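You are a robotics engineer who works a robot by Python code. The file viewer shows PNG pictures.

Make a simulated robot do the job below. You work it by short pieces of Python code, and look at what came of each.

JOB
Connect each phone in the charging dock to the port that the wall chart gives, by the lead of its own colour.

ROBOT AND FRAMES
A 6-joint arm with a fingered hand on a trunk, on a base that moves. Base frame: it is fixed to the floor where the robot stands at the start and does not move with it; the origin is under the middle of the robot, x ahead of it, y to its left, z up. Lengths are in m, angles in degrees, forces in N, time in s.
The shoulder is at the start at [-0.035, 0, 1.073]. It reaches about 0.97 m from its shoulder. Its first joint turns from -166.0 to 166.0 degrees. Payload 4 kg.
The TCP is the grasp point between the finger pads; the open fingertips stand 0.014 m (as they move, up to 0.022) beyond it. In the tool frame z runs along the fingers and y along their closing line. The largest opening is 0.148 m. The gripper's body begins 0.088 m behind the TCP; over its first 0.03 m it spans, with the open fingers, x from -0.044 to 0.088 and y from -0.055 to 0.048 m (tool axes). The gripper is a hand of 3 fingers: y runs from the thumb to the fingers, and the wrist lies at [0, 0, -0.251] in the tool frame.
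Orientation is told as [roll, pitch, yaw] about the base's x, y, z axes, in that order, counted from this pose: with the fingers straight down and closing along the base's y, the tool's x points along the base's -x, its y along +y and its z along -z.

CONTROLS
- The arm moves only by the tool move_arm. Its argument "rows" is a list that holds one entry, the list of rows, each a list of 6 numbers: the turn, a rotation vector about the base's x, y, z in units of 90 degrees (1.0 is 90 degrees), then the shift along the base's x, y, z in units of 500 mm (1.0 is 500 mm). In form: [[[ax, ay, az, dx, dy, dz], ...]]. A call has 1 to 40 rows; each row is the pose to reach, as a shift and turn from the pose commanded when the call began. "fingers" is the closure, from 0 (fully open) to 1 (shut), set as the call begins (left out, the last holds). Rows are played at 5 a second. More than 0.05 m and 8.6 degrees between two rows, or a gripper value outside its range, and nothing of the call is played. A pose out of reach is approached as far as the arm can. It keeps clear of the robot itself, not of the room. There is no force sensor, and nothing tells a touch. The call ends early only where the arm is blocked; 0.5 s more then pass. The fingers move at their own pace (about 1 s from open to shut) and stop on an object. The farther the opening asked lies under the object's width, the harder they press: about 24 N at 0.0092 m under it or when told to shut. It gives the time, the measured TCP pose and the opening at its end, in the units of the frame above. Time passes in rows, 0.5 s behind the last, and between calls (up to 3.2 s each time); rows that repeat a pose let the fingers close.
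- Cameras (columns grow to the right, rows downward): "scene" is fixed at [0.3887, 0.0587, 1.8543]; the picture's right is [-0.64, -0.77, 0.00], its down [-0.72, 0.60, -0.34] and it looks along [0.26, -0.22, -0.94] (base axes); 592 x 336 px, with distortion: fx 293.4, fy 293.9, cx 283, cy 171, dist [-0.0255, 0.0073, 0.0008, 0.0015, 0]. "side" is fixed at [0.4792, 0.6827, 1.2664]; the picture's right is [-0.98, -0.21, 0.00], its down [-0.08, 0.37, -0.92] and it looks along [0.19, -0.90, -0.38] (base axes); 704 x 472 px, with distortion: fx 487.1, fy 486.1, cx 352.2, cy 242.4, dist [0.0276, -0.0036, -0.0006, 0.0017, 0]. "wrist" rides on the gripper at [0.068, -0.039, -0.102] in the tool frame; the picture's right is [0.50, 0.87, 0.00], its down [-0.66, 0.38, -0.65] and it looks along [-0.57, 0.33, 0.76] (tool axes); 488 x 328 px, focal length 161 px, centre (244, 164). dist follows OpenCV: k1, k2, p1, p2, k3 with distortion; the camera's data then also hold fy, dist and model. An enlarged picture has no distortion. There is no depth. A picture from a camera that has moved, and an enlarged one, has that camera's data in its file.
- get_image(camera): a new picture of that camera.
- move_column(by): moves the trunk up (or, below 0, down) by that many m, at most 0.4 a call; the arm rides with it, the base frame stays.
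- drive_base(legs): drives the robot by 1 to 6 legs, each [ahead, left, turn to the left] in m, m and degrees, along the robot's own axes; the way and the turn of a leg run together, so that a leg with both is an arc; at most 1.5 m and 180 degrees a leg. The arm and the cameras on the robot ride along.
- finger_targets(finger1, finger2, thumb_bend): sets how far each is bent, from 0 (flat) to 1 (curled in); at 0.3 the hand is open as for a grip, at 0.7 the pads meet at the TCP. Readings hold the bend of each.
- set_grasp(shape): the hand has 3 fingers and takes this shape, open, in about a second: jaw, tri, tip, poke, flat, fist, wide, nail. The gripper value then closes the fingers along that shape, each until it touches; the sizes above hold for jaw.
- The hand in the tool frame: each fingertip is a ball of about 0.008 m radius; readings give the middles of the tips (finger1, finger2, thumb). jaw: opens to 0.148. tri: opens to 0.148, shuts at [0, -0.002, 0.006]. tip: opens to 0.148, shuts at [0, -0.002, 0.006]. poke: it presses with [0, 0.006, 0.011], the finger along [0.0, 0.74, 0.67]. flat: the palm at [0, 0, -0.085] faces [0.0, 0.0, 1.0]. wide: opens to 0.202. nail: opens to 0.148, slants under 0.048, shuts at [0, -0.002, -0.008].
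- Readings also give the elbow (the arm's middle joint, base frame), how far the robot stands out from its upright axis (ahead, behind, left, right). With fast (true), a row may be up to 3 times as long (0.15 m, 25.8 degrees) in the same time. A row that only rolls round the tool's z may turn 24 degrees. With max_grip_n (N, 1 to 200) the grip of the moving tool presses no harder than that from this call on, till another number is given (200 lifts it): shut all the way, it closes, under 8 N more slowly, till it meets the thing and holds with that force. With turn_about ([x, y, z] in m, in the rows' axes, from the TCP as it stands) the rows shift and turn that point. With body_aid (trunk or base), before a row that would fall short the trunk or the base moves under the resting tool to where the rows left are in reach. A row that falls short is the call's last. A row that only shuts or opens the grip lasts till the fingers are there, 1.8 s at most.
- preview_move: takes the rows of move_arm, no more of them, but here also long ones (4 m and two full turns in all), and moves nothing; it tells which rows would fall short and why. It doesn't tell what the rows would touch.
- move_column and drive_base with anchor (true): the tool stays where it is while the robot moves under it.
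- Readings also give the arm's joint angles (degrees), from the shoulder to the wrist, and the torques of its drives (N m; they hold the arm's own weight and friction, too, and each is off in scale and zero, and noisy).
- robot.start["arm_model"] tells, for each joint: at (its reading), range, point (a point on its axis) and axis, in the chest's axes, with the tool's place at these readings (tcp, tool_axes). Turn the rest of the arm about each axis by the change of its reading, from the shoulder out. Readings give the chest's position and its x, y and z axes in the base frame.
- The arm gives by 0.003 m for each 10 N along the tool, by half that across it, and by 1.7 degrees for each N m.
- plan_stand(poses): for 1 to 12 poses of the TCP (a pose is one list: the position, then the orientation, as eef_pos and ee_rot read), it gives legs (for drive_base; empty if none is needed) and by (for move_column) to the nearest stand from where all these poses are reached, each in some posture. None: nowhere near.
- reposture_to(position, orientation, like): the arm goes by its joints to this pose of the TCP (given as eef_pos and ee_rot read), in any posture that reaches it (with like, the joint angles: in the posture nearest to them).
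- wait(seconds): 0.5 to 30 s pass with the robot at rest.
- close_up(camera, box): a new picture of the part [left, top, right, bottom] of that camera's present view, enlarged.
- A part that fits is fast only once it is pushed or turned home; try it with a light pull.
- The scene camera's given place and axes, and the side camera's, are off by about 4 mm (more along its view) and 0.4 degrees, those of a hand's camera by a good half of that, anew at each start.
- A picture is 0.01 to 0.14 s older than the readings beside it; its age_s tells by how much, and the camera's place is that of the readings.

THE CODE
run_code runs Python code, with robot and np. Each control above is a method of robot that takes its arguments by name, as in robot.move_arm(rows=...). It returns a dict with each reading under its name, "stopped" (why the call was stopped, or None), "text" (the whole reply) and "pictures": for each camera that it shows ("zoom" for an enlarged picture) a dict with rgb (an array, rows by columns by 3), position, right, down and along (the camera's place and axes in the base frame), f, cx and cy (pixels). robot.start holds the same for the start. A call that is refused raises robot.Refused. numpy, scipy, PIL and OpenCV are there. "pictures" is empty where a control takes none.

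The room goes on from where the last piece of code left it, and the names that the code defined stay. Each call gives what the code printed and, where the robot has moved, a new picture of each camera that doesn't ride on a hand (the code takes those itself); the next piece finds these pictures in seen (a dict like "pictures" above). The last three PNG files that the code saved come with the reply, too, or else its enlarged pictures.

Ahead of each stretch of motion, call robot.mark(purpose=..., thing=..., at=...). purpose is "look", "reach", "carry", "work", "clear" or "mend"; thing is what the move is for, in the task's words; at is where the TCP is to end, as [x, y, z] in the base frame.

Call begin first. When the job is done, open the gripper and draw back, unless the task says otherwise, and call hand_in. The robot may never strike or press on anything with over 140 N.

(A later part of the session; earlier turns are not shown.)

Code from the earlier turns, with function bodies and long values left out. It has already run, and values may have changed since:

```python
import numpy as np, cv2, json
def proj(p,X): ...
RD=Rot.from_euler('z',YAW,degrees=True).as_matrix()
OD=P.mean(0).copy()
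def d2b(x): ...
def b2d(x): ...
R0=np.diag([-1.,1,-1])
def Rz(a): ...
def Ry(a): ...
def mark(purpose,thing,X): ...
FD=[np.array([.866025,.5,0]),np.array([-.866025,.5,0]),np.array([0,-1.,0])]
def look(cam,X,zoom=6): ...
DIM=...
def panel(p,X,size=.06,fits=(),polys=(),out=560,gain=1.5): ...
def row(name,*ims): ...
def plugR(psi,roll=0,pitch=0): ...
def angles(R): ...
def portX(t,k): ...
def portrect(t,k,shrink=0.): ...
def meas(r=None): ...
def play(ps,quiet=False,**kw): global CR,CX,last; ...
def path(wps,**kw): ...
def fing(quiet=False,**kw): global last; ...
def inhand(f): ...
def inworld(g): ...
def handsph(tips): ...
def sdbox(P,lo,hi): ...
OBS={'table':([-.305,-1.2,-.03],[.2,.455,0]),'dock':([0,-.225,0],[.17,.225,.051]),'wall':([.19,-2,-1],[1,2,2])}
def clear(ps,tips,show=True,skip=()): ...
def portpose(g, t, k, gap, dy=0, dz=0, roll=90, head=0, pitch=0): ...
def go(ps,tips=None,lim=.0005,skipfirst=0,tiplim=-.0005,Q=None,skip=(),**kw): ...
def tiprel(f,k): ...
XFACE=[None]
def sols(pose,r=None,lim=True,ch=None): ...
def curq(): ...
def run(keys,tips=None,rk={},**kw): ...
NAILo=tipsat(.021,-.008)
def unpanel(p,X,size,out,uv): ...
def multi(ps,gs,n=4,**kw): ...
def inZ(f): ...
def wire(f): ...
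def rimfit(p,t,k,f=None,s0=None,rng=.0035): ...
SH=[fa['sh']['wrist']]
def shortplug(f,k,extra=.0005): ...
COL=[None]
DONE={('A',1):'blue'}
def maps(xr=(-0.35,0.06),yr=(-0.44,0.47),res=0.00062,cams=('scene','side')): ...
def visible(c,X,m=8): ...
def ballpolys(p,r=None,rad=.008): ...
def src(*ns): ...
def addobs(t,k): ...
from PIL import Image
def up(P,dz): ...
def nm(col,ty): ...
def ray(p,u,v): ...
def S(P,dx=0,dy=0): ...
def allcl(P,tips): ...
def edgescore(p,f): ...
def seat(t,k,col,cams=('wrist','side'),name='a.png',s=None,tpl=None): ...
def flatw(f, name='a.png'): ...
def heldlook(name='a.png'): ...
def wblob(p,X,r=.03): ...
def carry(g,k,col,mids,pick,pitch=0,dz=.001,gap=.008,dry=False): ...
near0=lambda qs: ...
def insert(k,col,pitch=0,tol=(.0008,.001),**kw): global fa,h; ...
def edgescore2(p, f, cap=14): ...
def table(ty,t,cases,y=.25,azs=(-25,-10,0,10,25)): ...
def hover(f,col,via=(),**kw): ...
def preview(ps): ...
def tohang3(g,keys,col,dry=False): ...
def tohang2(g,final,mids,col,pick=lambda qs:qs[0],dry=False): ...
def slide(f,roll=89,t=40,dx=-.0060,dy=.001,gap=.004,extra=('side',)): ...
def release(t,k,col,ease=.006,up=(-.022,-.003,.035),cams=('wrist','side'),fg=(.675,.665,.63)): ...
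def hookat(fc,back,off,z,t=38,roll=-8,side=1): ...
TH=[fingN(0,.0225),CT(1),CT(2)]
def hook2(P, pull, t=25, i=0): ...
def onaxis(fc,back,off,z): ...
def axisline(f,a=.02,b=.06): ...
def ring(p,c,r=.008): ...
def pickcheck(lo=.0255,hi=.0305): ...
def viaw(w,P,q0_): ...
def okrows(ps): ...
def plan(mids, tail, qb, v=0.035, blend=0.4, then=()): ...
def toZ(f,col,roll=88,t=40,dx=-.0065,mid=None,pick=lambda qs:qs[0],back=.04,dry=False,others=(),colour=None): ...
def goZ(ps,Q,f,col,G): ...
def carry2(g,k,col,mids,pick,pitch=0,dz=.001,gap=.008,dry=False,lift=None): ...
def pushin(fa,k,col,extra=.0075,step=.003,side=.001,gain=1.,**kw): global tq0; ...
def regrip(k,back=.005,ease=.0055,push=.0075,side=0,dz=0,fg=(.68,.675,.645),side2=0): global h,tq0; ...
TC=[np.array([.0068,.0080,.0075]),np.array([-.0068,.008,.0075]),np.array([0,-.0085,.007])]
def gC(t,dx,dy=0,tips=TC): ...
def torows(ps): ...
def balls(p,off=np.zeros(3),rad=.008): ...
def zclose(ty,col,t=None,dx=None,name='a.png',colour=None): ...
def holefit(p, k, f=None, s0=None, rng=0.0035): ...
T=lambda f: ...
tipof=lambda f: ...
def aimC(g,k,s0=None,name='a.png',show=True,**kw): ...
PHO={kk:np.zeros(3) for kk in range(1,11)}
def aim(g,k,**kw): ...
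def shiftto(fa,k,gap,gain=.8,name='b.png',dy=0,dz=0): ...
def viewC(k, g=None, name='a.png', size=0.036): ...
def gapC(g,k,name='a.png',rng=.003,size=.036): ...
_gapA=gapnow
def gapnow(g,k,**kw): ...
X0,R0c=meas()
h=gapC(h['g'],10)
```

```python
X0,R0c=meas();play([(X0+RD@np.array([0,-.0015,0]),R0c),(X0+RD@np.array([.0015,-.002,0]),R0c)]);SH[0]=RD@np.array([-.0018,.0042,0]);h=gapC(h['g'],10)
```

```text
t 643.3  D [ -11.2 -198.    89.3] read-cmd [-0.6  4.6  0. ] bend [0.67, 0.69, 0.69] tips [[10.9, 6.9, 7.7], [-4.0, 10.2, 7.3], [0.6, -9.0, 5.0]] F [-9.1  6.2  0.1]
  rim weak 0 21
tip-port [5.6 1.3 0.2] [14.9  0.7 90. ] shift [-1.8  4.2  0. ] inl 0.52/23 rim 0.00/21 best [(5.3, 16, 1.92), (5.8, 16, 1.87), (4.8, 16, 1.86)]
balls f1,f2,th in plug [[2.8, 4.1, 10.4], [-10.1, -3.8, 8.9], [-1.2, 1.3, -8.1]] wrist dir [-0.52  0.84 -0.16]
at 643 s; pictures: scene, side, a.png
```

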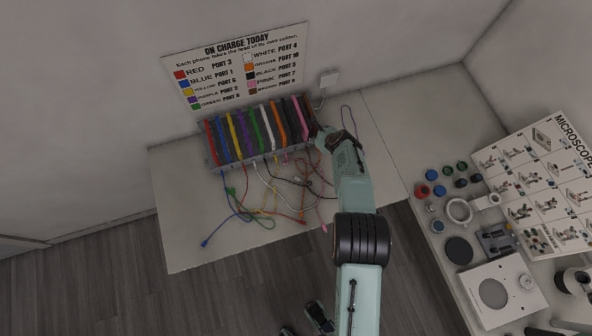

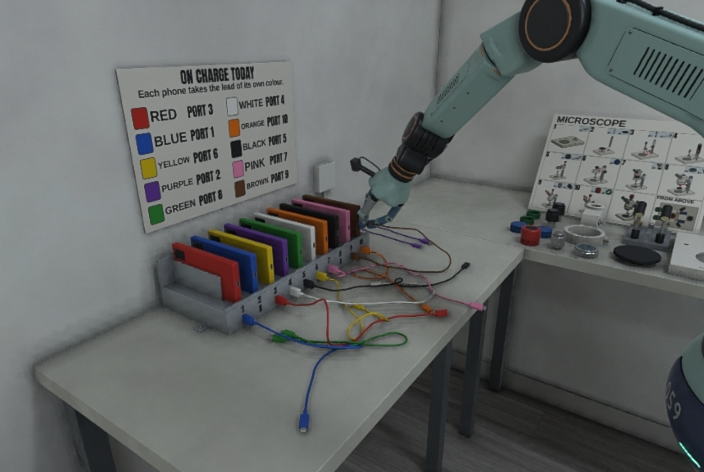

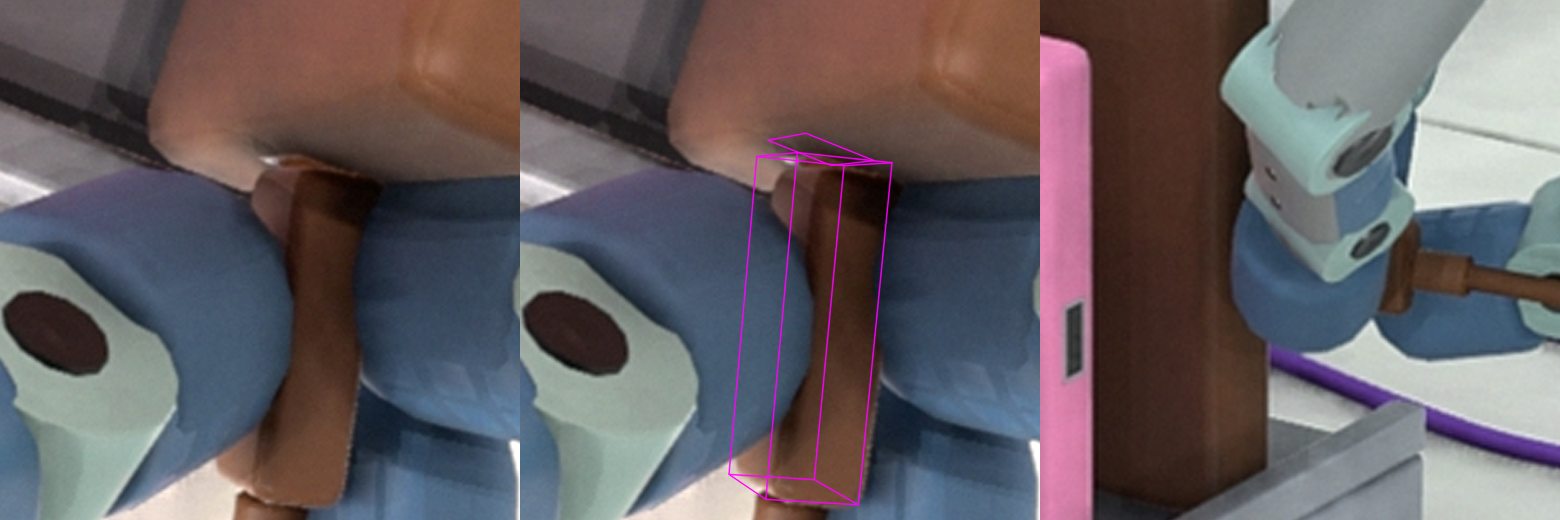

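```python
X0,R0c=meas();play([(X0+RD@np.array([-.001,.001,0]),R0c),(X0+RD@np.array([-.002,.0022,0]),R0c)]);SH[0]=RD@np.array([.0005,.0032,0]);h=gapC(h['g'],10)
```

```text
t 644.0  D [ -13.2 -195.8   89.3] read-cmd [1.2 2.1 1.1] bend [0.71, 0.69, 0.7] tips [[5.4, 3.0, 5.1], [-9.6, 2.6, 6.1], [-0.3, -14.2, 9.2]] F [-0.8  3.2  0.5]
  rim weak 0 12
tip-port [ 1.3  0.3 -0.1] [-8.3 -0.5 90.7] shift [0.5 3.2 0. ] inl 0.36/45 rim 0.00/12 best [(5.0, -4, 1.83), (1.0, -10, 1.82), (4.9, -10, 1.81)]
balls f1,f2,th in plug [[6.1, 3.5, 9.0], [-5.7, -5.7, 9.1], [2.7, -2.6, -8.2]] wrist dir [-0.56  0.83  0.05]
at 644 s; pictures: scene, side, a.png
```

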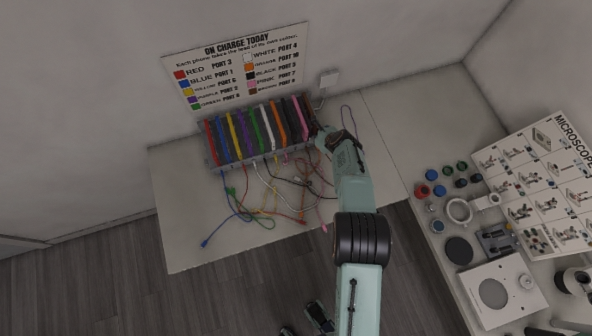

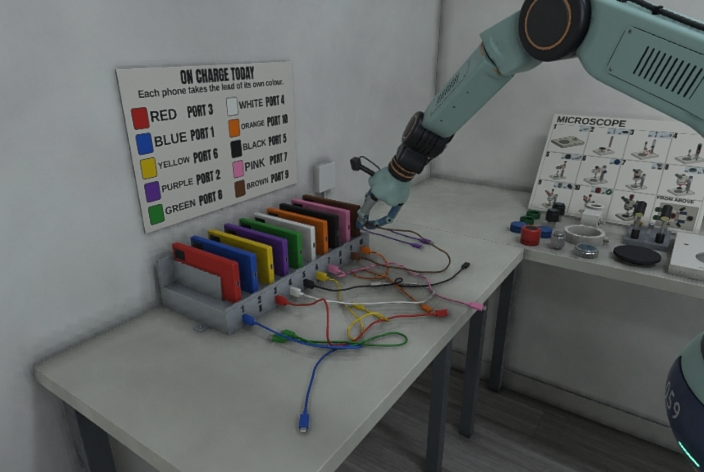

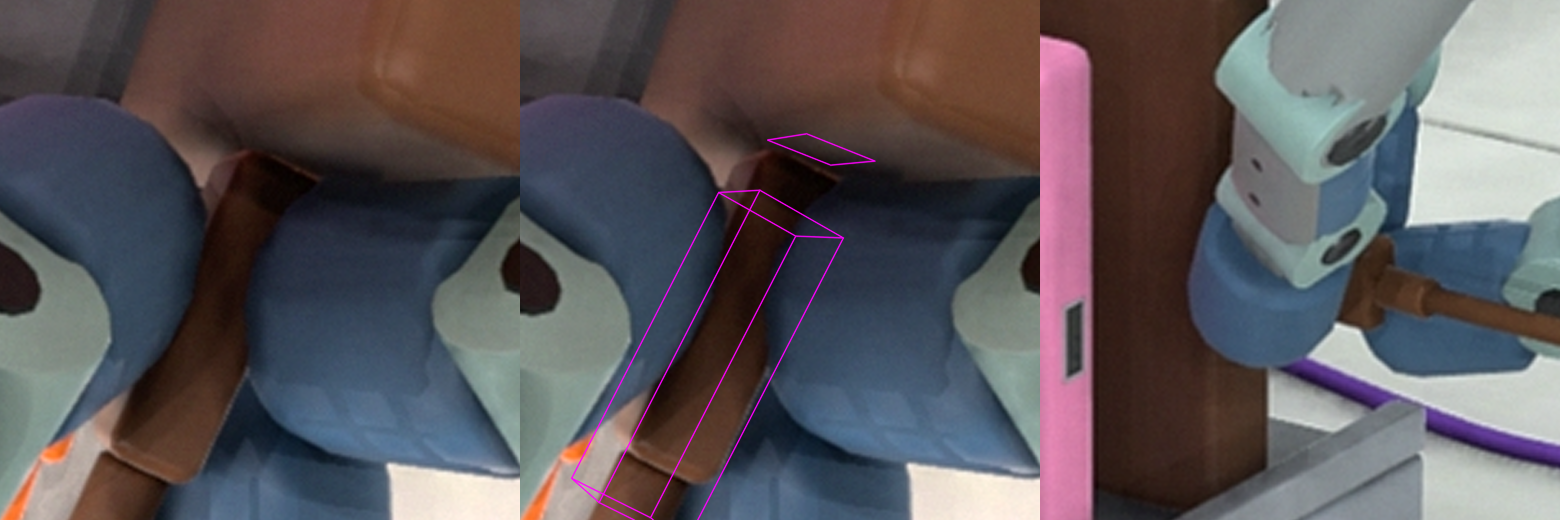

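```python
def seatC(k,col,cams=('side','wrist','scene'),name='a.png'):
    d=DIM['C'];P=portX('C',k)+PHO[k];g=dict(X=P-RD[:,0]*(d[0]/2),R=plugR(0,90),ty='C',d=d);ps=[look(c,g['X'],6 if c!='wrist' else 4.6) for c in cams if visible(c,g['X'])]
    COL[0]=None;XFACE[0]=b2d(P)[0]+.0017
    gs=[dict(g,X=P-R_[:,0]*(d[0]/2+a),R=R_) for a in (0,.001,.002) for R_ in (plugR(0,90),plugR(0,90,5),plugR(6,90,3),plugR(-6,90,3))]
    try: f=multi([p for p in ps if p['cam']!='wrist'],gs,n=1,off=.0004,sig=(.001,.0005,.0005,.04,.08,.08))
    finally: XFACE[0]=None;COL[0]=col
    print('seat C',k,'depth %.1f of %.1f'%((tiprel(f,k)-PHO[k]@RD)[0]*1e3,d[3]*1e3),(tiprel(f,k)[1:]*1e3).round(1),angles(f['R']).round(1),'inl %.2f/%d'%(f['inl'],f['n']))
    if name: row(name,*[panel(p,g['X']+RD[:,0]*.004,.045,[f] if p['cam']!='wrist' else [],out=480,gain=1.9) for i,p in enumerate(ps)])
    return f
def releaseC(k,col,ease=.004,side=0,up=(-.022,-.003,.035),fg=(.675,.665,.63)):
    X1,R0c=meas();mark('clear',nm(col,'C'),X1+RD@np.array(up))
    play([(X1+RD@np.array([-ease,side,0]),R0c)],quiet=True);fing(finger1=fg[0],finger2=fg[1],thumb_bend=fg[2],quiet=True);X1,_=meas()
    run([(X1+RD@np.array([-.004,-.002,.003]),R0c),(X1+RD@np.array(up),R0c)],rk=dict(v=.012,blend=.15,show=False),lim=-.008,tiplim=-.008,skip=('table',),quiet=True)
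    return seatC(k,col)
fs=releaseC(10,'brown',ease=.004,side=0)
```

```text
dock:24.8 nail3@0 | ph10:11.2 f1L1@0 | ph10:6.7 nail1@0
seat C 10 depth 6.2 of 6.4 [-0.8  0.2] [-2.6  1.3 89.2] inl 0.94/66
at 647 s; pictures: scene, side, a.png
```

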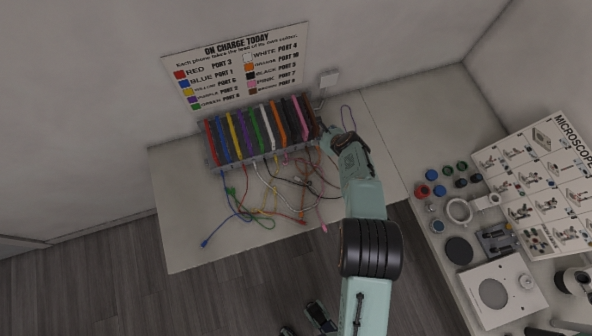

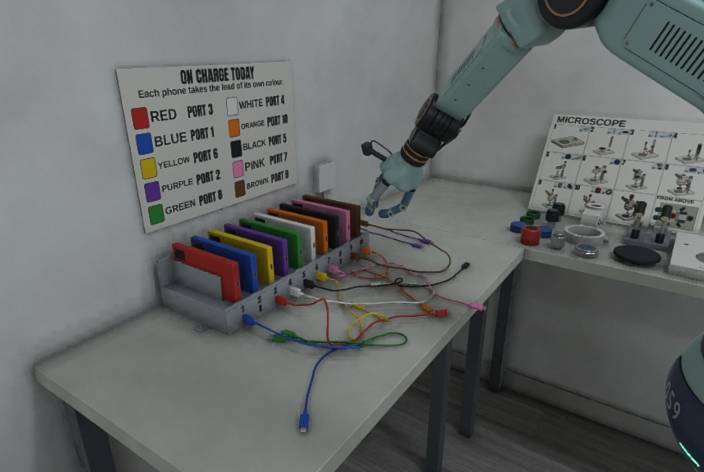

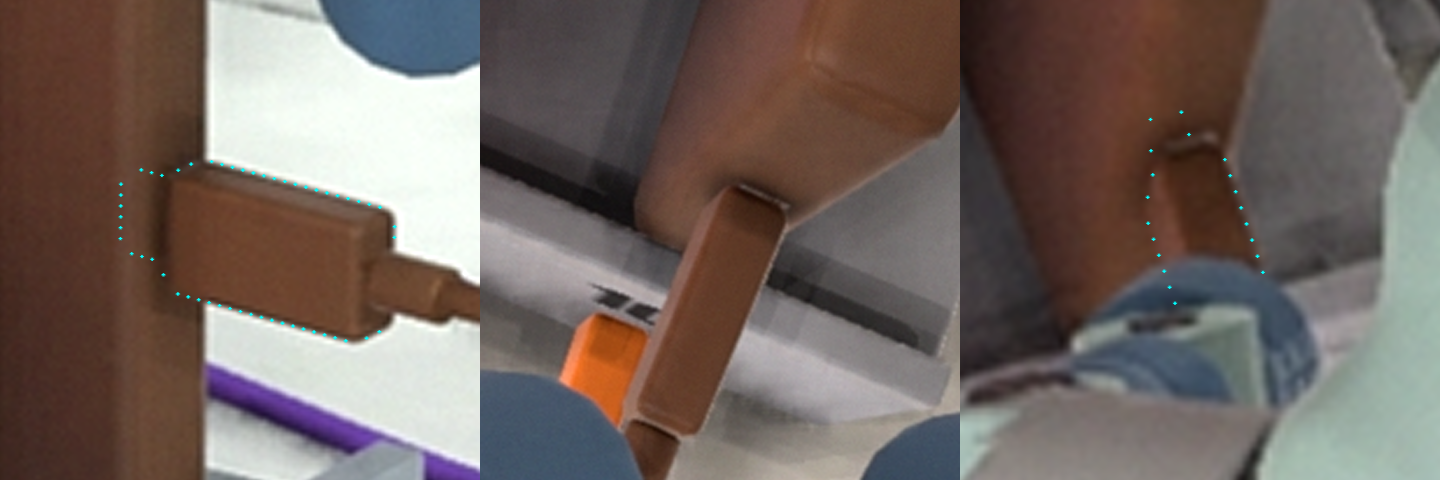

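```python
DONE[('C',10)]='brown';addobs('C',10)
Xc=d2b([-.14,-.08,.01]);row('c.png',panel(look('scene',Xc,3.2),Xc,.26,out=800,gain=1.4),panel(look('side',Xc,3.),Xc,.26,out=800,gain=1.4));maps()
```

```text
at 647 s; pictures: c.png, a.png, b.png
```

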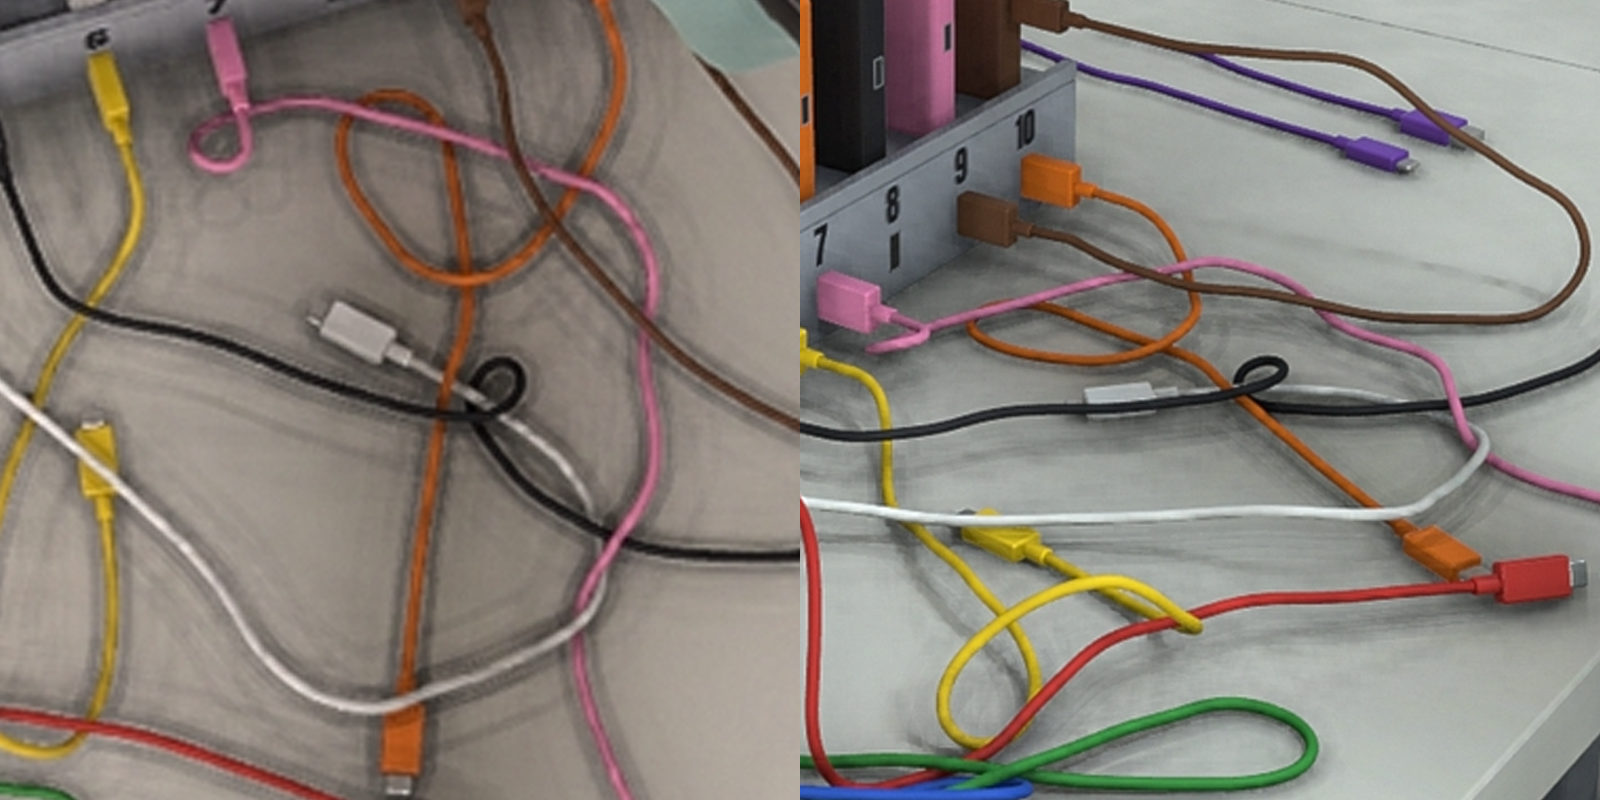

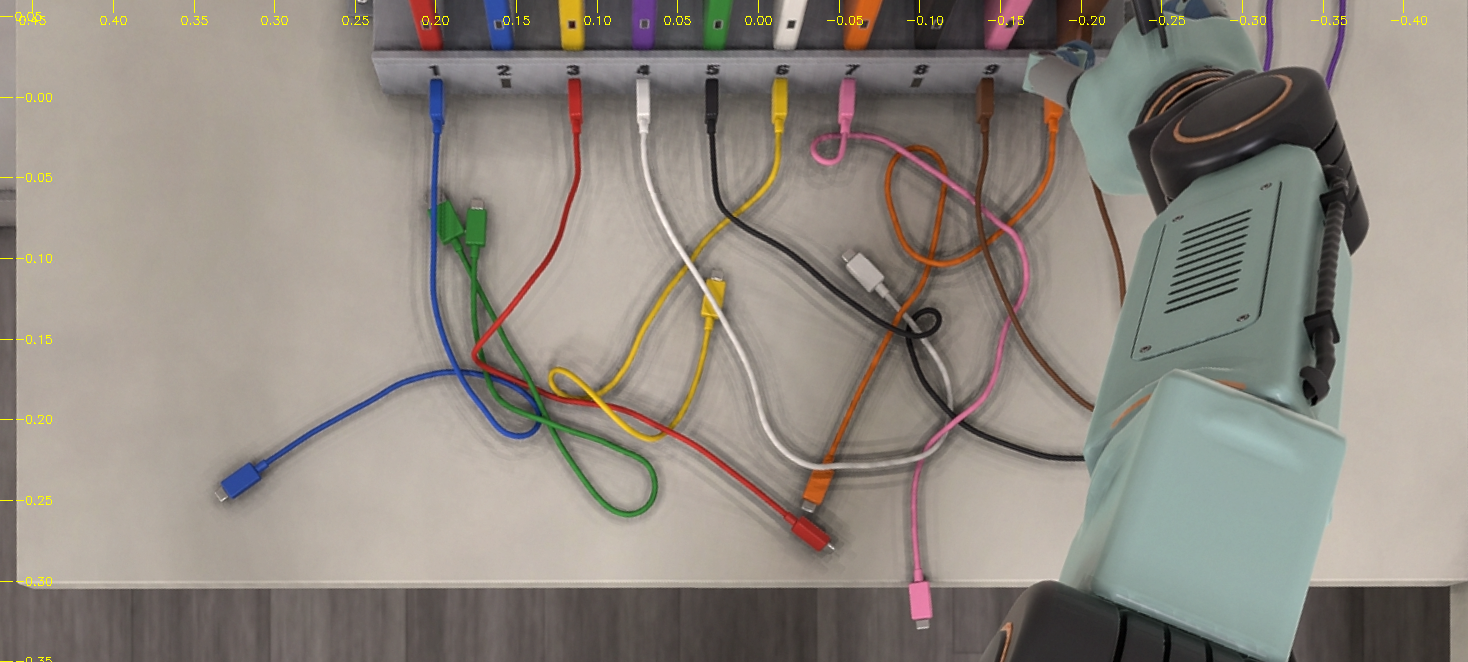

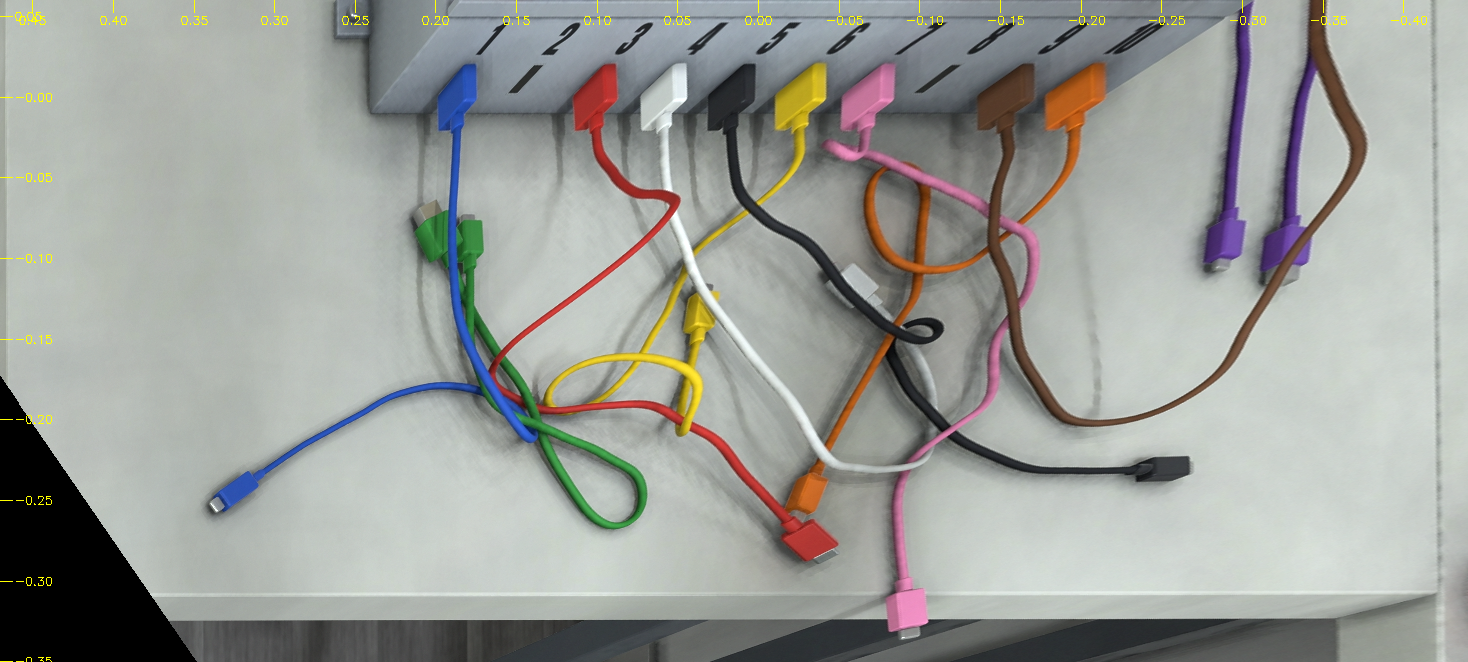

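```python
CAMP={c:look(c,d2b([-.15,0,0]),2)['position'] for c in ('scene','side')};CD={c:b2d(v) for c,v in CAMP.items()};print(CD)
def m2d(uv,xr=.06,yr=.47,res=.00062): uv=np.array(uv,float).reshape(-1,2);return np.c_[xr-uv[:,1]*res,yr-uv[:,0]*res,np.full(len(uv),.005)]
def lift3(sc,sd):
    A,B=m2d(sc),m2d(sd);t=np.linspace(0,len(B)-1,400);B=np.c_[[np.interp(t,np.arange(len(B)),B[:,j]) for j in range(3)]].T;out=[]
    for a in A:
        zs=np.arange(0,.06,.0005);P=a+(CD['scene']-a)*((zs-.005)/(CD['scene'][2]-.005))[:,None];Q=CD['side']+(P-CD['side'])*((CD['side'][2]-.005)/(CD['side'][2]-zs))[:,None]
        d=np.linalg.norm(Q[:,None]-B[None],axis=2).min(1);i=d.argmin();ok=zs[d<d[i]+.0008];out.append(P[i]);print((P[i]*1e3).round().astype(int).tolist(),'z range',(ok[[0,-1]]*1e3).round(),end=' | ')
    return np.array(out)
Wc=lift3([(660,220),(690,262),(720,310),(745,360),(765,410),(785,450),(820,466),(860,466),(900,463),(925,453)],[(665,150),(668,210),(690,270),(720,315),(760,360),(795,400),(815,435),(840,466),(880,469),(915,466),(932,455)])
Xc=d2b([-.2,0,.01]);row('a.png',panel(look('scene',Xc,5),Xc,.16,out=800,gain=1.4),panel(look('side',Xc,4.),Xc,.16,out=800,gain=1.4))
Xc=d2b([-.17,-.11,.01]);row('b.png',panel(look('scene',Xc,6),Xc,.13,out=800,gain=1.6),panel(look('side',Xc,6.),Xc,.13,out=800,gain=1.6))
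```

```text
{'scene': array([-0.4348,  0.0805,  1.0569]), 'side': array([-0.584 ,  0.6978,  0.4682])}
[-78, 61, 10] z range [ 9. 10.] | [-102, 42, 4] z range [4. 5.] | [-132, 24, 4] z range [4. 5.] | [-164, 8, 10] z range [ 9. 10.] | [-197, -3, 17] z range [16. 18.] | [-222, -15, 18] z range [18. 18.] | [-230, -38, 12] z range [11. 12.] | [-229, -63, 4] z range [2. 5.] | [-226, -89, 0] z range [0. 2.] | [-221, -103, 7] z range [5. 8.] |
at 647 s; pictures: a.png, b.png
```

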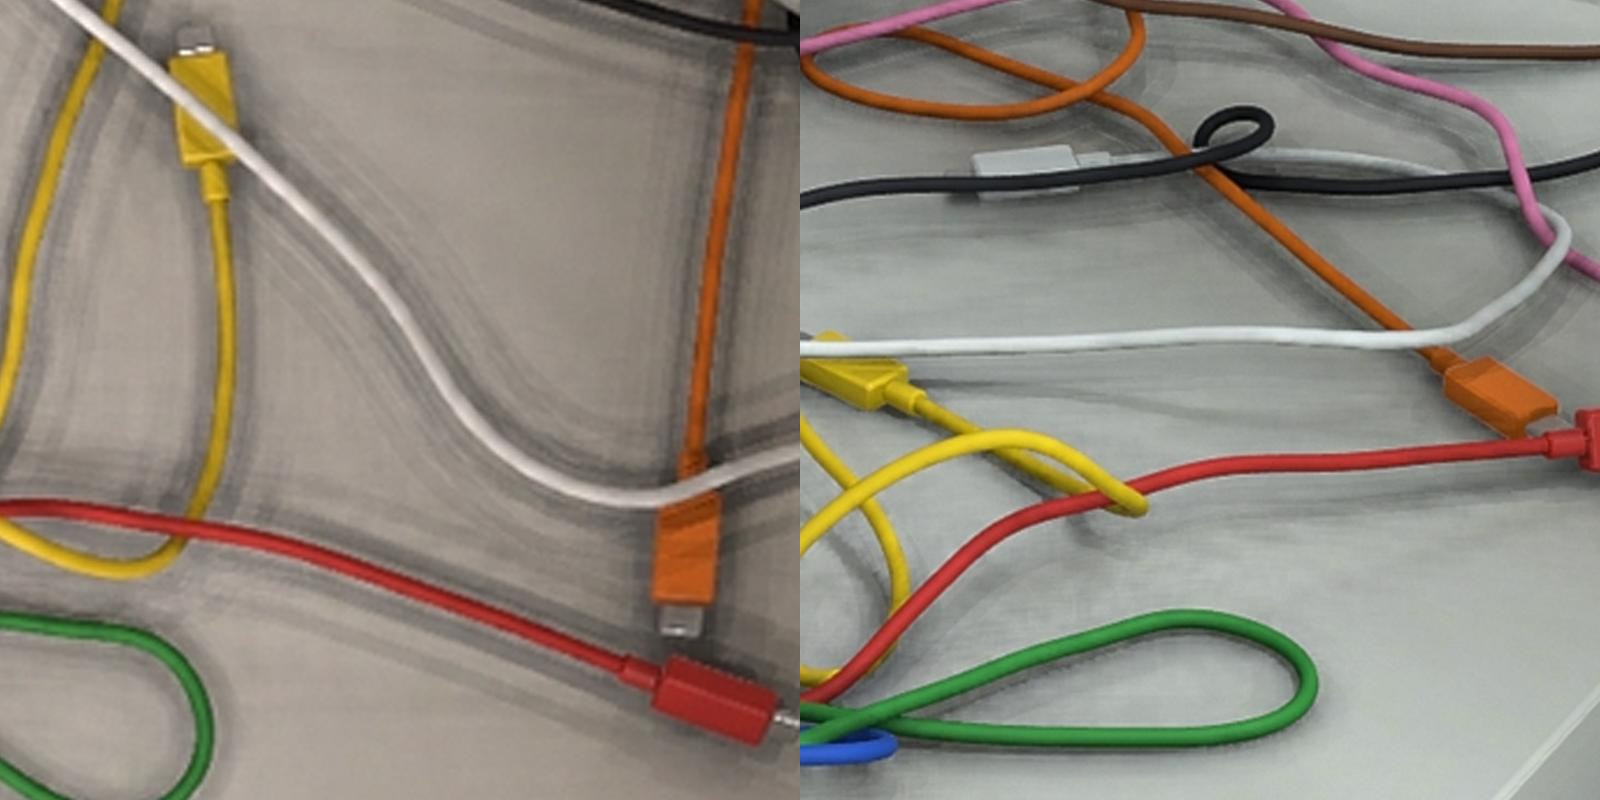

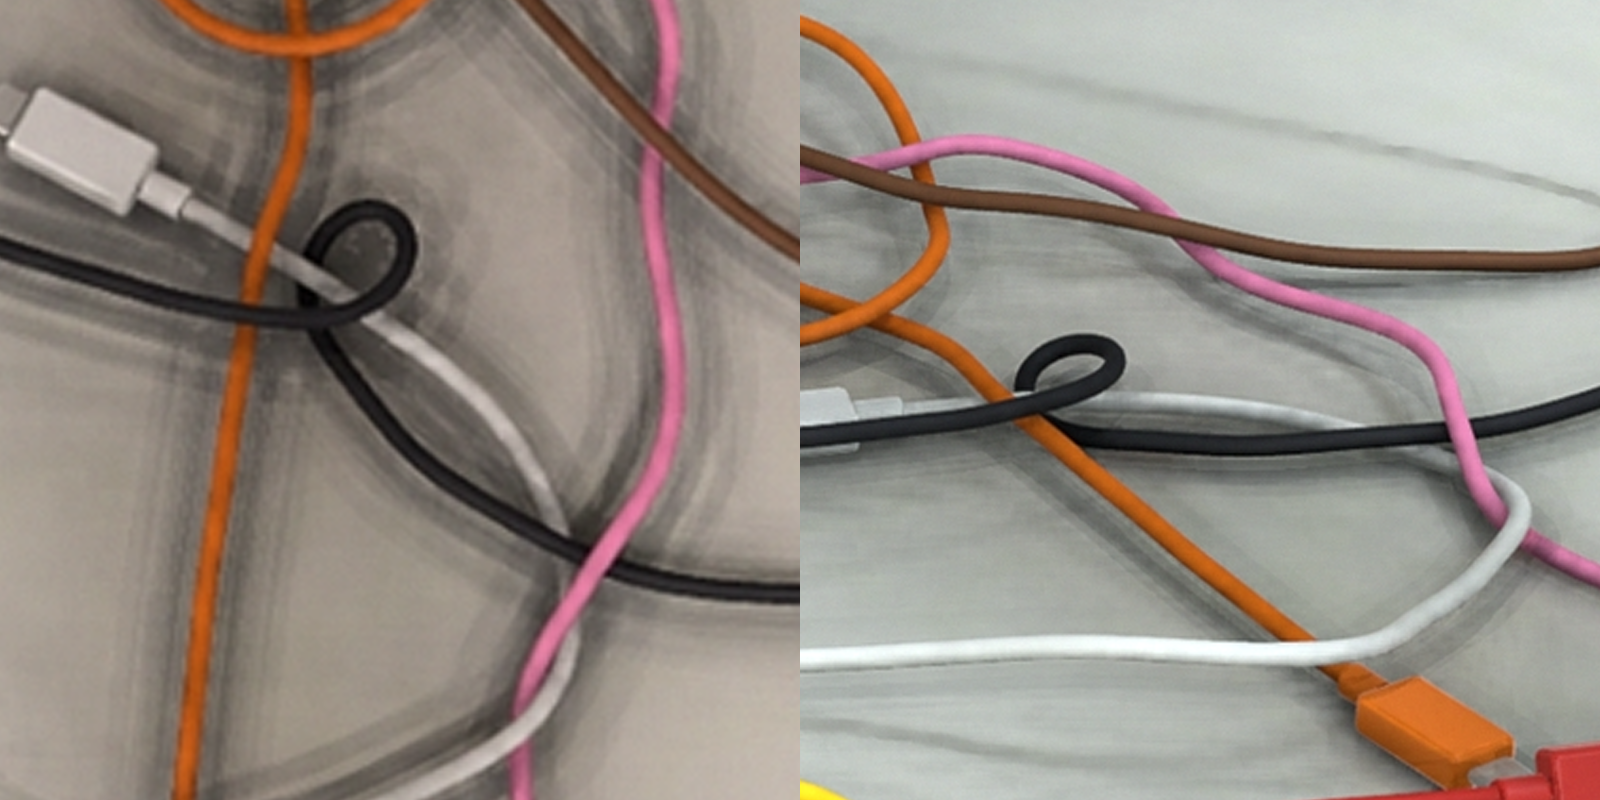

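```python
TA=[np.array([.0069,.0083,.0076]),np.array([-.007,.0078,.0079]),np.array([0,-.009,.0065])]
gA=dict(gC(41,-.0062,tips=TA),ty='A',d=DIM['A']);keep=dict(OBS)
for kk in range(1,10): addobs('C',kk)
def near_(P,tips,pre):
    C,RAD,N=handsph(tips);Pd=(P[0]+C@P[1].T-OD)@RD
    return {n:(round(float((sdbox(Pd,*OBS[n])-RAD).min()*1e3)),N[(sdbox(Pd,*OBS[n])-RAD).argmin()]) for n in OBS if n[2:3]==pre and n[:2] in('pl','co') and (sdbox(Pd,*OBS[n])-RAD).min()<.035}
for kk in (8,2): print(kk,near_(portpose(gA,'A',kk,-.009),TA,'C'))
P=portpose(gC(34,-.0067),'C',6,-.0064)
for th in (-.0085,-.014,-.018,-.022,-.028): print(th,near_(P,[TC[0],TC[1],np.array([0,th,.0065])],'C'))
OBS.clear();OBS.update(keep);print(TH,NAILo,FD)
print('green');Gc=lift3([(474,300),(476,340),(487,380),(505,410),(545,422),(590,438),(630,452),(655,480)],[(471,280),(470,330),(478,370),(497,405),(545,422),(590,440),(630,460),(645,490)])
print();print('yellow');Yc=lift3([(560,371),(580,385),(600,408),(625,428),(655,438)],[(546,400),(560,375),(600,360),(650,357),(690,368),(700,395),(683,432)])
```

```text
8 {'coC6': (33, 'f3L0'), 'plC7': (30, 'f3L0'), 'coC7': (4, 'f3L0'), 'plC8': (4, 'f1L0'), 'coC8': (-2, 'f1L0'), 'plC9': (18, 'f1L0'), 'coC9': (16, 'f1L0')}
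2 {'plC1': (30, 'f3L0'), 'coC1': (4, 'f3L0'), 'plC2': (4, 'f1L0'), 'coC2': (-2, 'f1L0'), 'plC3': (18, 'f1L0'), 'coC3': (16, 'f1L0')}
-0.0085 {'plC5': (4, 'f3L1'), 'coC5': (6, 'f3L1'), 'plC6': (-3, 'f1L2'), 'coC6': (-3, 'f2L2'), 'plC7': (20, 'f1L2'), 'coC7': (16, 'f2L1')}
-0.014 {'plC5': (0, 'f3L1'), 'coC5': (2, 'f3L1'), 'plC6': (-3, 'f1L2'), 'coC6': (-3, 'f2L2'), 'plC7': (20, 'f1L2'), 'coC7': (16, 'f2L1')}
-0.018 {'plC5': (-2, 'f3L1'), 'coC5': (0, 'f3L1'), 'plC6': (-3, 'f1L2'), 'coC6': (-3, 'f2L2'), 'plC7': (20, 'f1L2'), 'coC7': (16, 'f2L1')}
-0.022 {'plC4': (33, 'f3L1'), 'coC4': (34, 'f3L1'), 'plC5': (-4, 'f3L1'), 'coC5': (-1, 'f3L2'), 'plC6': (-3, 'f1L2'), 'coC6': (-3, 'f2L2'), 'plC7': (20, 'f1L2'), 'coC7': (16, 'f2L1')}
-0.028 {'plC4': (29, 'f3L1'), 'coC4': (30, 'f3L1'), 'plC5': (-5, 'f3L2'), 'coC5': (-4, 'f3L2'), 'plC6': (-3, 'f1L2'), 'coC6': (-3, 'f2L2'), 'plC7': (20, 'f1L2'), 'coC7': (16, 'f2L1')}
[array([0.0195, 0.0112, 0.006 ]), array([ 0.013 , -0.0075, -0.045 ]), array([ 0.   ,  0.015, -0.045])] [array([ 0.0182,  0.0105, -0.008 ]), array([-0.0182,  0.0105, -0.008 ]), array([ 0.   , -0.021, -0.008])] [array([0.866, 0.5  , 0.   ]), array([-0.866,  0.5  ,  0.   ]), array([ 0., -1.,  0.])]
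green
[-125, 176, 3] z range [2. 4.] | [-150, 175, 3] z range [2. 4.] | [-175, 168, 4] z range [3. 4.] | [-195, 157, 7] z range [6. 7.] | [-202, 132, 5] z range [5. 6.] | [-211, 104, 4] z range [3. 5.] | [-219, 79, 1] z range [0. 2.] | [-237, 64, 0] z range [0. 0.] | 
yellow
[-170, 123, 5] z range [ 3. 10.] | [-185, 110, 30] z range [29. 32.] | [-202, 97, 43] z range [42. 44.] | [-212, 82, 38] z range [37. 38.] | [-215, 64, 19] z range [18. 20.] |
at 647 s; pictures: none, as the robot has not moved
```

```python
def tipsr(r): return [FD[i]*r+[0,0,.006] for i in range(3)]
def cage(P,th,tilt=0,lean=180,y=0.):
    # ball centres round P (D frame), the thumb on the side of heading th; the wrist leans by tilt towards heading lean
    a=np.degrees(np.arctan2(*(R0@FD[2])[[1,0]]));R=RD@Rz(lean)@Ry(tilt)@Rz(-lean)@Rz(th-a)@R0;return d2b(P)-R@np.array([0,y,.006]),R
for P,th in (((-.21,-.008,.04),295),((-.268,-.16,.02),345),((-.385,.03,-.01),285)):
    c_=cage(P,th);print(S(c_),(RD.T@c_[1]@FD[2]).round(2),allcl(c_,tipsr(.028)))
c_=cage((-.385,.03,-.01),285,20,180);print(S(c_),b2d(c_[0]-c_[1][:,2]*.251));print(curq().round())
```

```text
[[27, 44, 98, 5, 33, -124]] [ 0.42 -0.91  0.  ] (27.3, 'nail3', 'table')
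[[45, 45, 102, 9, 29, 164]] [ 0.97 -0.26  0.  ] (7.3, 'nail3', 'table')
[[24, 39, 132, 31, 5, -137], [24, 39, 132, -149, -5, 43]] [ 0.26 -0.97  0.  ] (40.2, 'f2L1', 'table')
[] [-0.4729  0.03    0.2315]
[45. 50. 79. 47. 21. 34.]
at 647 s; pictures: none, as the robot has not moved
```

```python
PW=np.array([-.197,-.003,.017]);hv=cage(PW+[0,0,.022],107,y=-.007);qa=curq();qb=near0(sols(hv));print(qb.round())
ps,Q=plan([(.35,(-.12,-.15,.16))],[up(hv,.035),hv],qb);clear(ps,tipsr(.028))
mark('reach','white lead',cage(PW-[0,0,.007],107,y=-.007)[0]);fing(finger1=.60,finger2=.60,thumb_bend=.59,quiet=True);go(ps,Q=Q,tips=tipsr(.028))
Xw=d2b(PW);Wb=d2b(Wc[2:8]);row('a.png',*[panel(p,Xw,.11,[],[Wb]+ballpolys(p),out=560,gain=1.5) for p in (look('wrist',Xw,2.4),look('side',Xw,5))])
```

```text
[27. 45. 94.  5. 35. 64.]
rows 11 variant 0 7.8 from [47. 21. 34.] to [ 5. 35. 64.] twist (41, 41) q3 95.0
table:26.3 nail3@10 | ph10:24.1 nail1@0 | coC10:14.6 nail2@0
table:26.3 nail3@10 | ph10:24.1 nail1@0 | coC10:14.6 nail2@0
t 650.6  D [-195.    -9.7   45. ] read-cmd [ 1.3 -0.3  0.5] bend [0.6, 0.6, 0.59] tips [[23.0, 13.0, 5.7], [-22.7, 13.4, 5.8], [0.6, -27.8, 6.5]] F [0.6 0.4 6. ]
at 651 s; pictures: scene, side, a.png
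```

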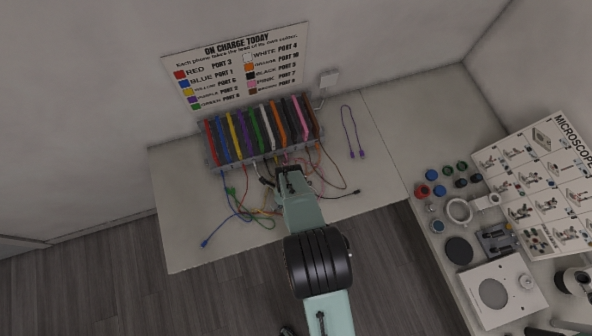

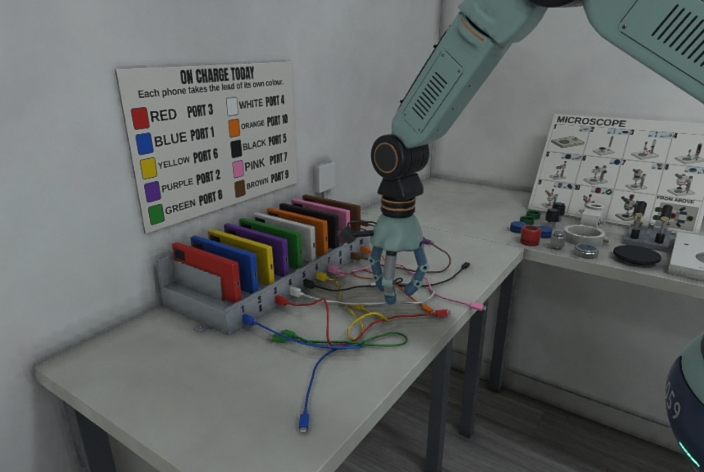

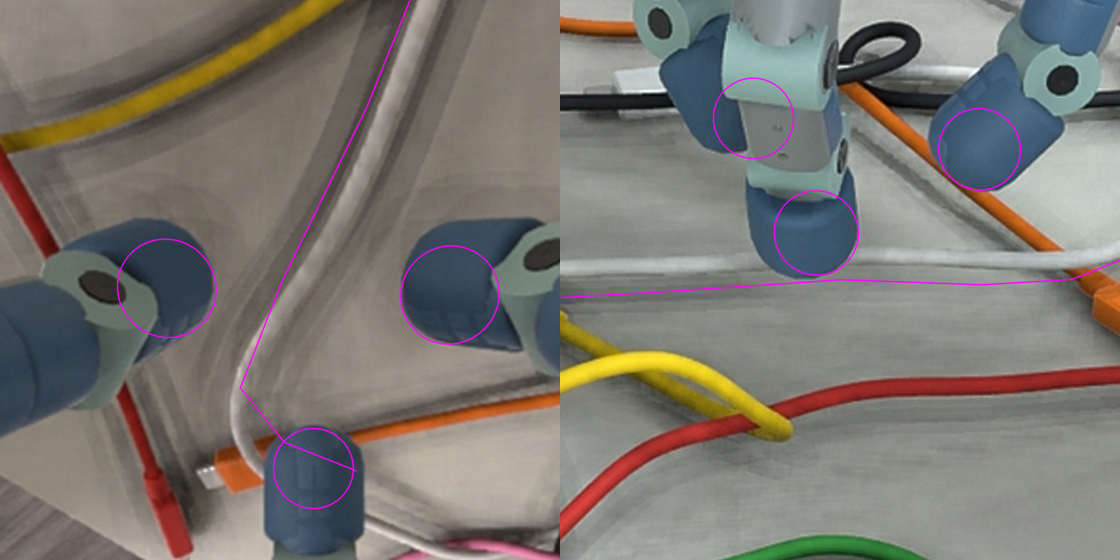

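```python
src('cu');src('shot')
def cord3(pa,ua,pb,ub,X,size,out):
    # points ua in view a against the polyline ub in view b (panel pixels)
    B=np.array([unpanel(pb,X,size,out,u) for u in ub]);t=np.linspace(0,len(B)-1,600);B=np.c_[[np.interp(t,np.arange(len(B)),B[:,j]) for j in range(2)]].T;o_=[]
    for u in ua:
        o,d=ray(pa,*unpanel(pa,X,size,out,u));s=(X-o)@d+np.arange(-.06,.06,.0002);P=o+np.outer(s,d);q=proj(pb,P);e=np.linalg.norm(q[:,None]-B[None],axis=2).min(1);o_.append(P[e.argmin()])
    o_=np.array(o_);print((b2d(o_)*1e3).round(1).tolist());return o_
pa,pb=look('wrist',Xw,2.4),look('side',Xw,5)
Wb=cord3(pa,[(420,30),(385,125),(345,205),(310,262),(270,320),(243,375),(238,430)],pb,[(0,265),(100,263),(190,260),(320,256),(420,260),(490,260),(530,257),(558,245)],Xw,.11,560);Image.new('RGB',(8,8)).save('a.png')
```

```text
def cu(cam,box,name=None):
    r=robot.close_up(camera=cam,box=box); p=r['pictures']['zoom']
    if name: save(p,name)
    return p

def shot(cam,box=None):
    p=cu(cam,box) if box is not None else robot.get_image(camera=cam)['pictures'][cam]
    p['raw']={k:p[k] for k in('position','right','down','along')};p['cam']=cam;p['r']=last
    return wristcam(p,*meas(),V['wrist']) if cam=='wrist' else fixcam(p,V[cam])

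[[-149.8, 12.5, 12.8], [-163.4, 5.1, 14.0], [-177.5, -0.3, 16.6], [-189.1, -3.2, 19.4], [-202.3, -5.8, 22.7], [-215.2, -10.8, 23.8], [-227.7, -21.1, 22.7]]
at 651 s; pictures: a.png
```

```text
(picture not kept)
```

```python
PW=np.array([-.199,-.004,.011]);c_=cage(PW,107,y=-.004);run([c_],rk=dict(v=.009,show=False),tips=tipsr(.028),tiplim=-.003,quiet=True)
fing(finger1=.69,finger2=.69,thumb_bend=.69)
row('a.png',*[panel(p,Xw,.09,out=560,gain=1.5) for p in (look('wrist',Xw,2.8),look('side',Xw,5))])
```

```text
table:16.6 f1L1@4 | table:-1.7 nail3@4
t 652.7  D [-197.8   -7.8   17. ] read-cmd [1.6 1.  0.3] bend [0.68, 0.68, 0.69] tips [[9.7, 4.4, 5.2], [-9.1, 5.7, 6.0], [0.0, -10.4, 6.2]] F [1.2 0.8 4.7]
at 653 s; pictures: scene, side, a.png
```

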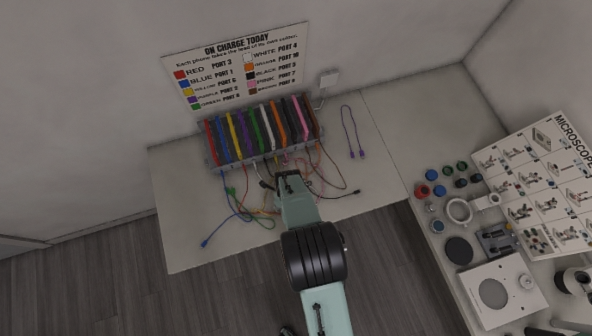

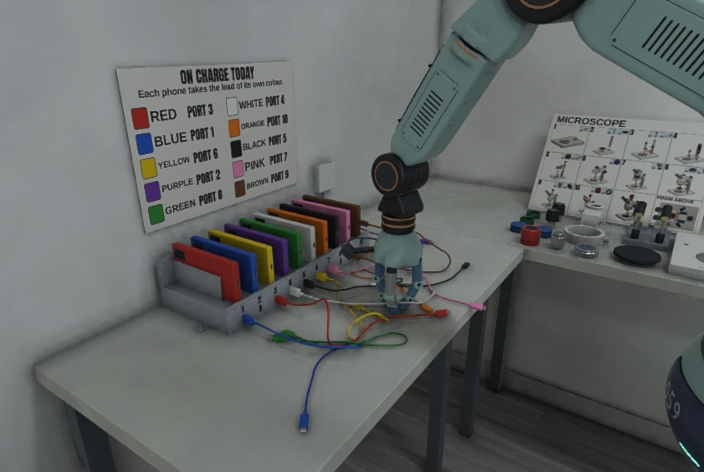

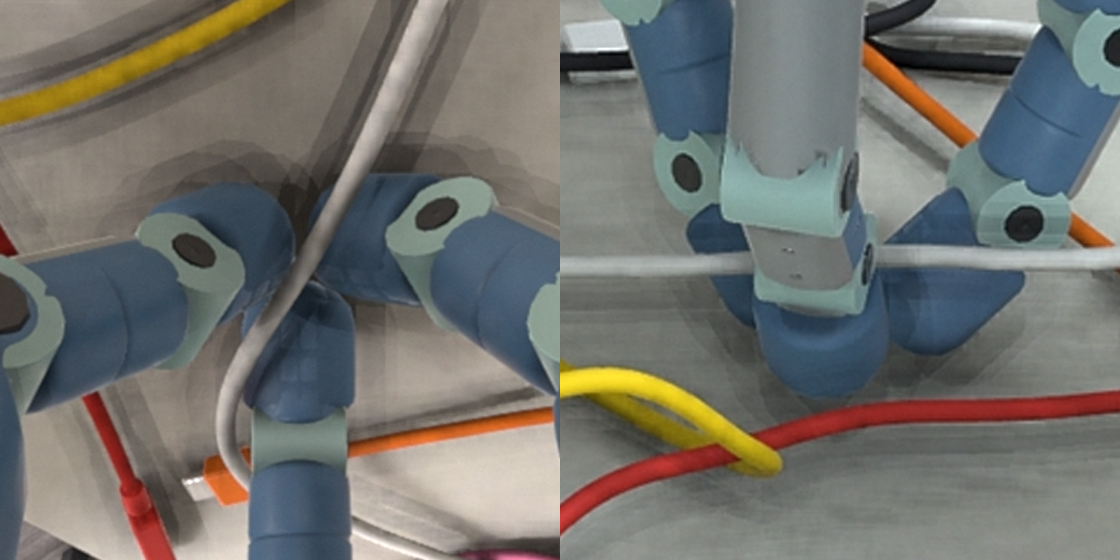

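```python
def both(X,size,name='a.png',zs=(3,3),gain=1.5): row(name,*[panel(look(c,X,z),X,size,out=700,gain=gain) for c,z in zip(('wrist','side'),zs)])
ks=[cage((-.215,-.018,.02),118),cage((-.24,-.055,.022),145),cage((-.252,-.105,.022),175),cage((-.262,-.148,.021),195)]
mark('work','white lead',ks[-1][0]);fing(finger1=.71,finger2=.71,thumb_bend=.71,quiet=True);run(ks,rk=dict(v=.015,blend=.3),tiplim=-.003,skipfirst=1)
both(d2b([-.17,-.11,.01]),.2,zs=(1.3,4))
```

```text
rows 14 keys [[5, 32, 64], [6, 31, 51], [7, 29, 18], [8, 29, -18], [9, 29, -44]] later []
table:18.5 f3L1@0 | table:3.6 nail3@0
t 656.8  D [-262. -148.   27.] read-cmd [5.9 4.5 1. ] bend [0.64, 0.72, 0.7] tips [[9.0, 16.9, 8.3], [0.1, 7.3, 4.2], [-0.1, -6.2, 5.1]] F [15.  12.3  6.6]
at 657 s; pictures: scene, side, a.png
```

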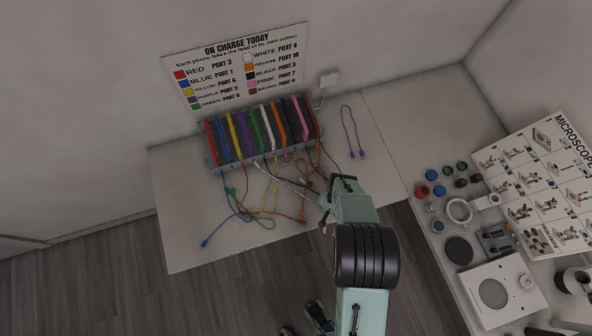

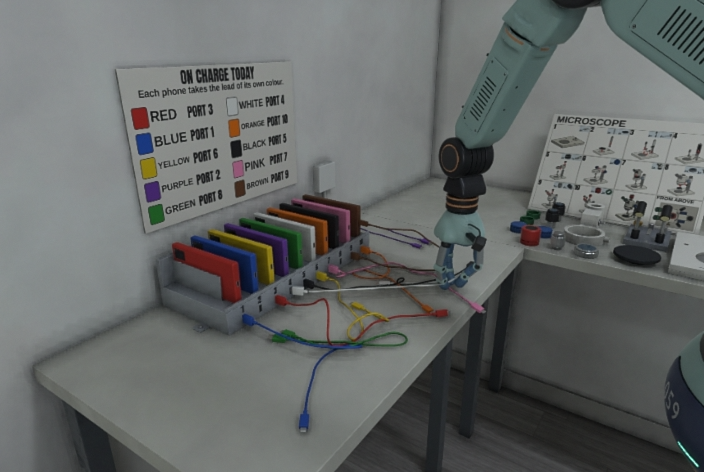

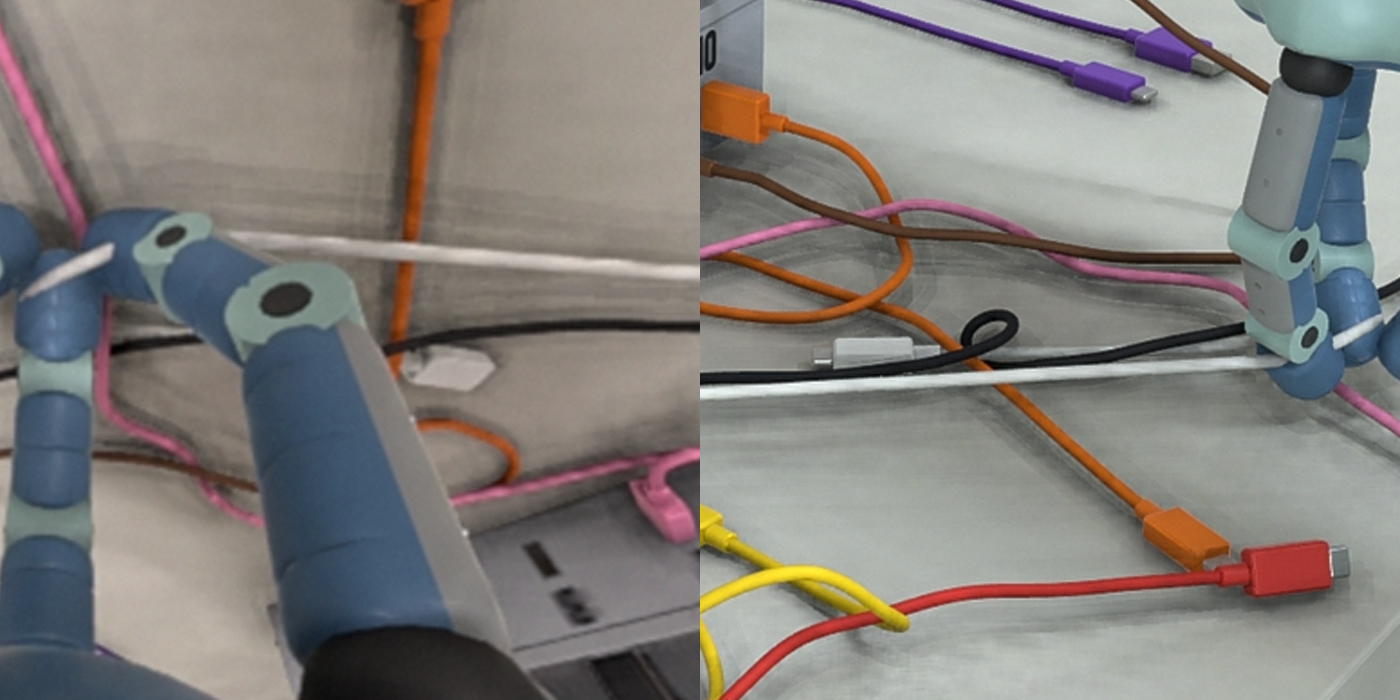

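```python
X0,R0c=meas();P=(X0+RD@np.array([.02,.017,0]),R0c);mark('mend','white lead',P[0]);play(path([P],v=.012))
fs=seat('A',4,'white',cams=('side','scene'),name='b.png');both(d2b([-.2,-.12,.01]),.16,zs=(1.3,4))
```

```text
t 658.2  D [-242. -131.   27.] read-cmd [3.6 1.5 1.5] bend [0.69, 0.71, 0.7] tips [[7.6, 4.7, 6.1], [-5.2, 4.0, 4.6], [-0.6, -7.2, 6.6]] F [1.2 0.6 6.2]
seat A 4 depth 7.2 of 9.0 [ 0.9 -0.7] [ 1.4 -1.4 89.3] inl 0.10/98 [[-0.0, 0.1, -0.0]]
at 658 s; pictures: scene, side, b.png, a.png
```

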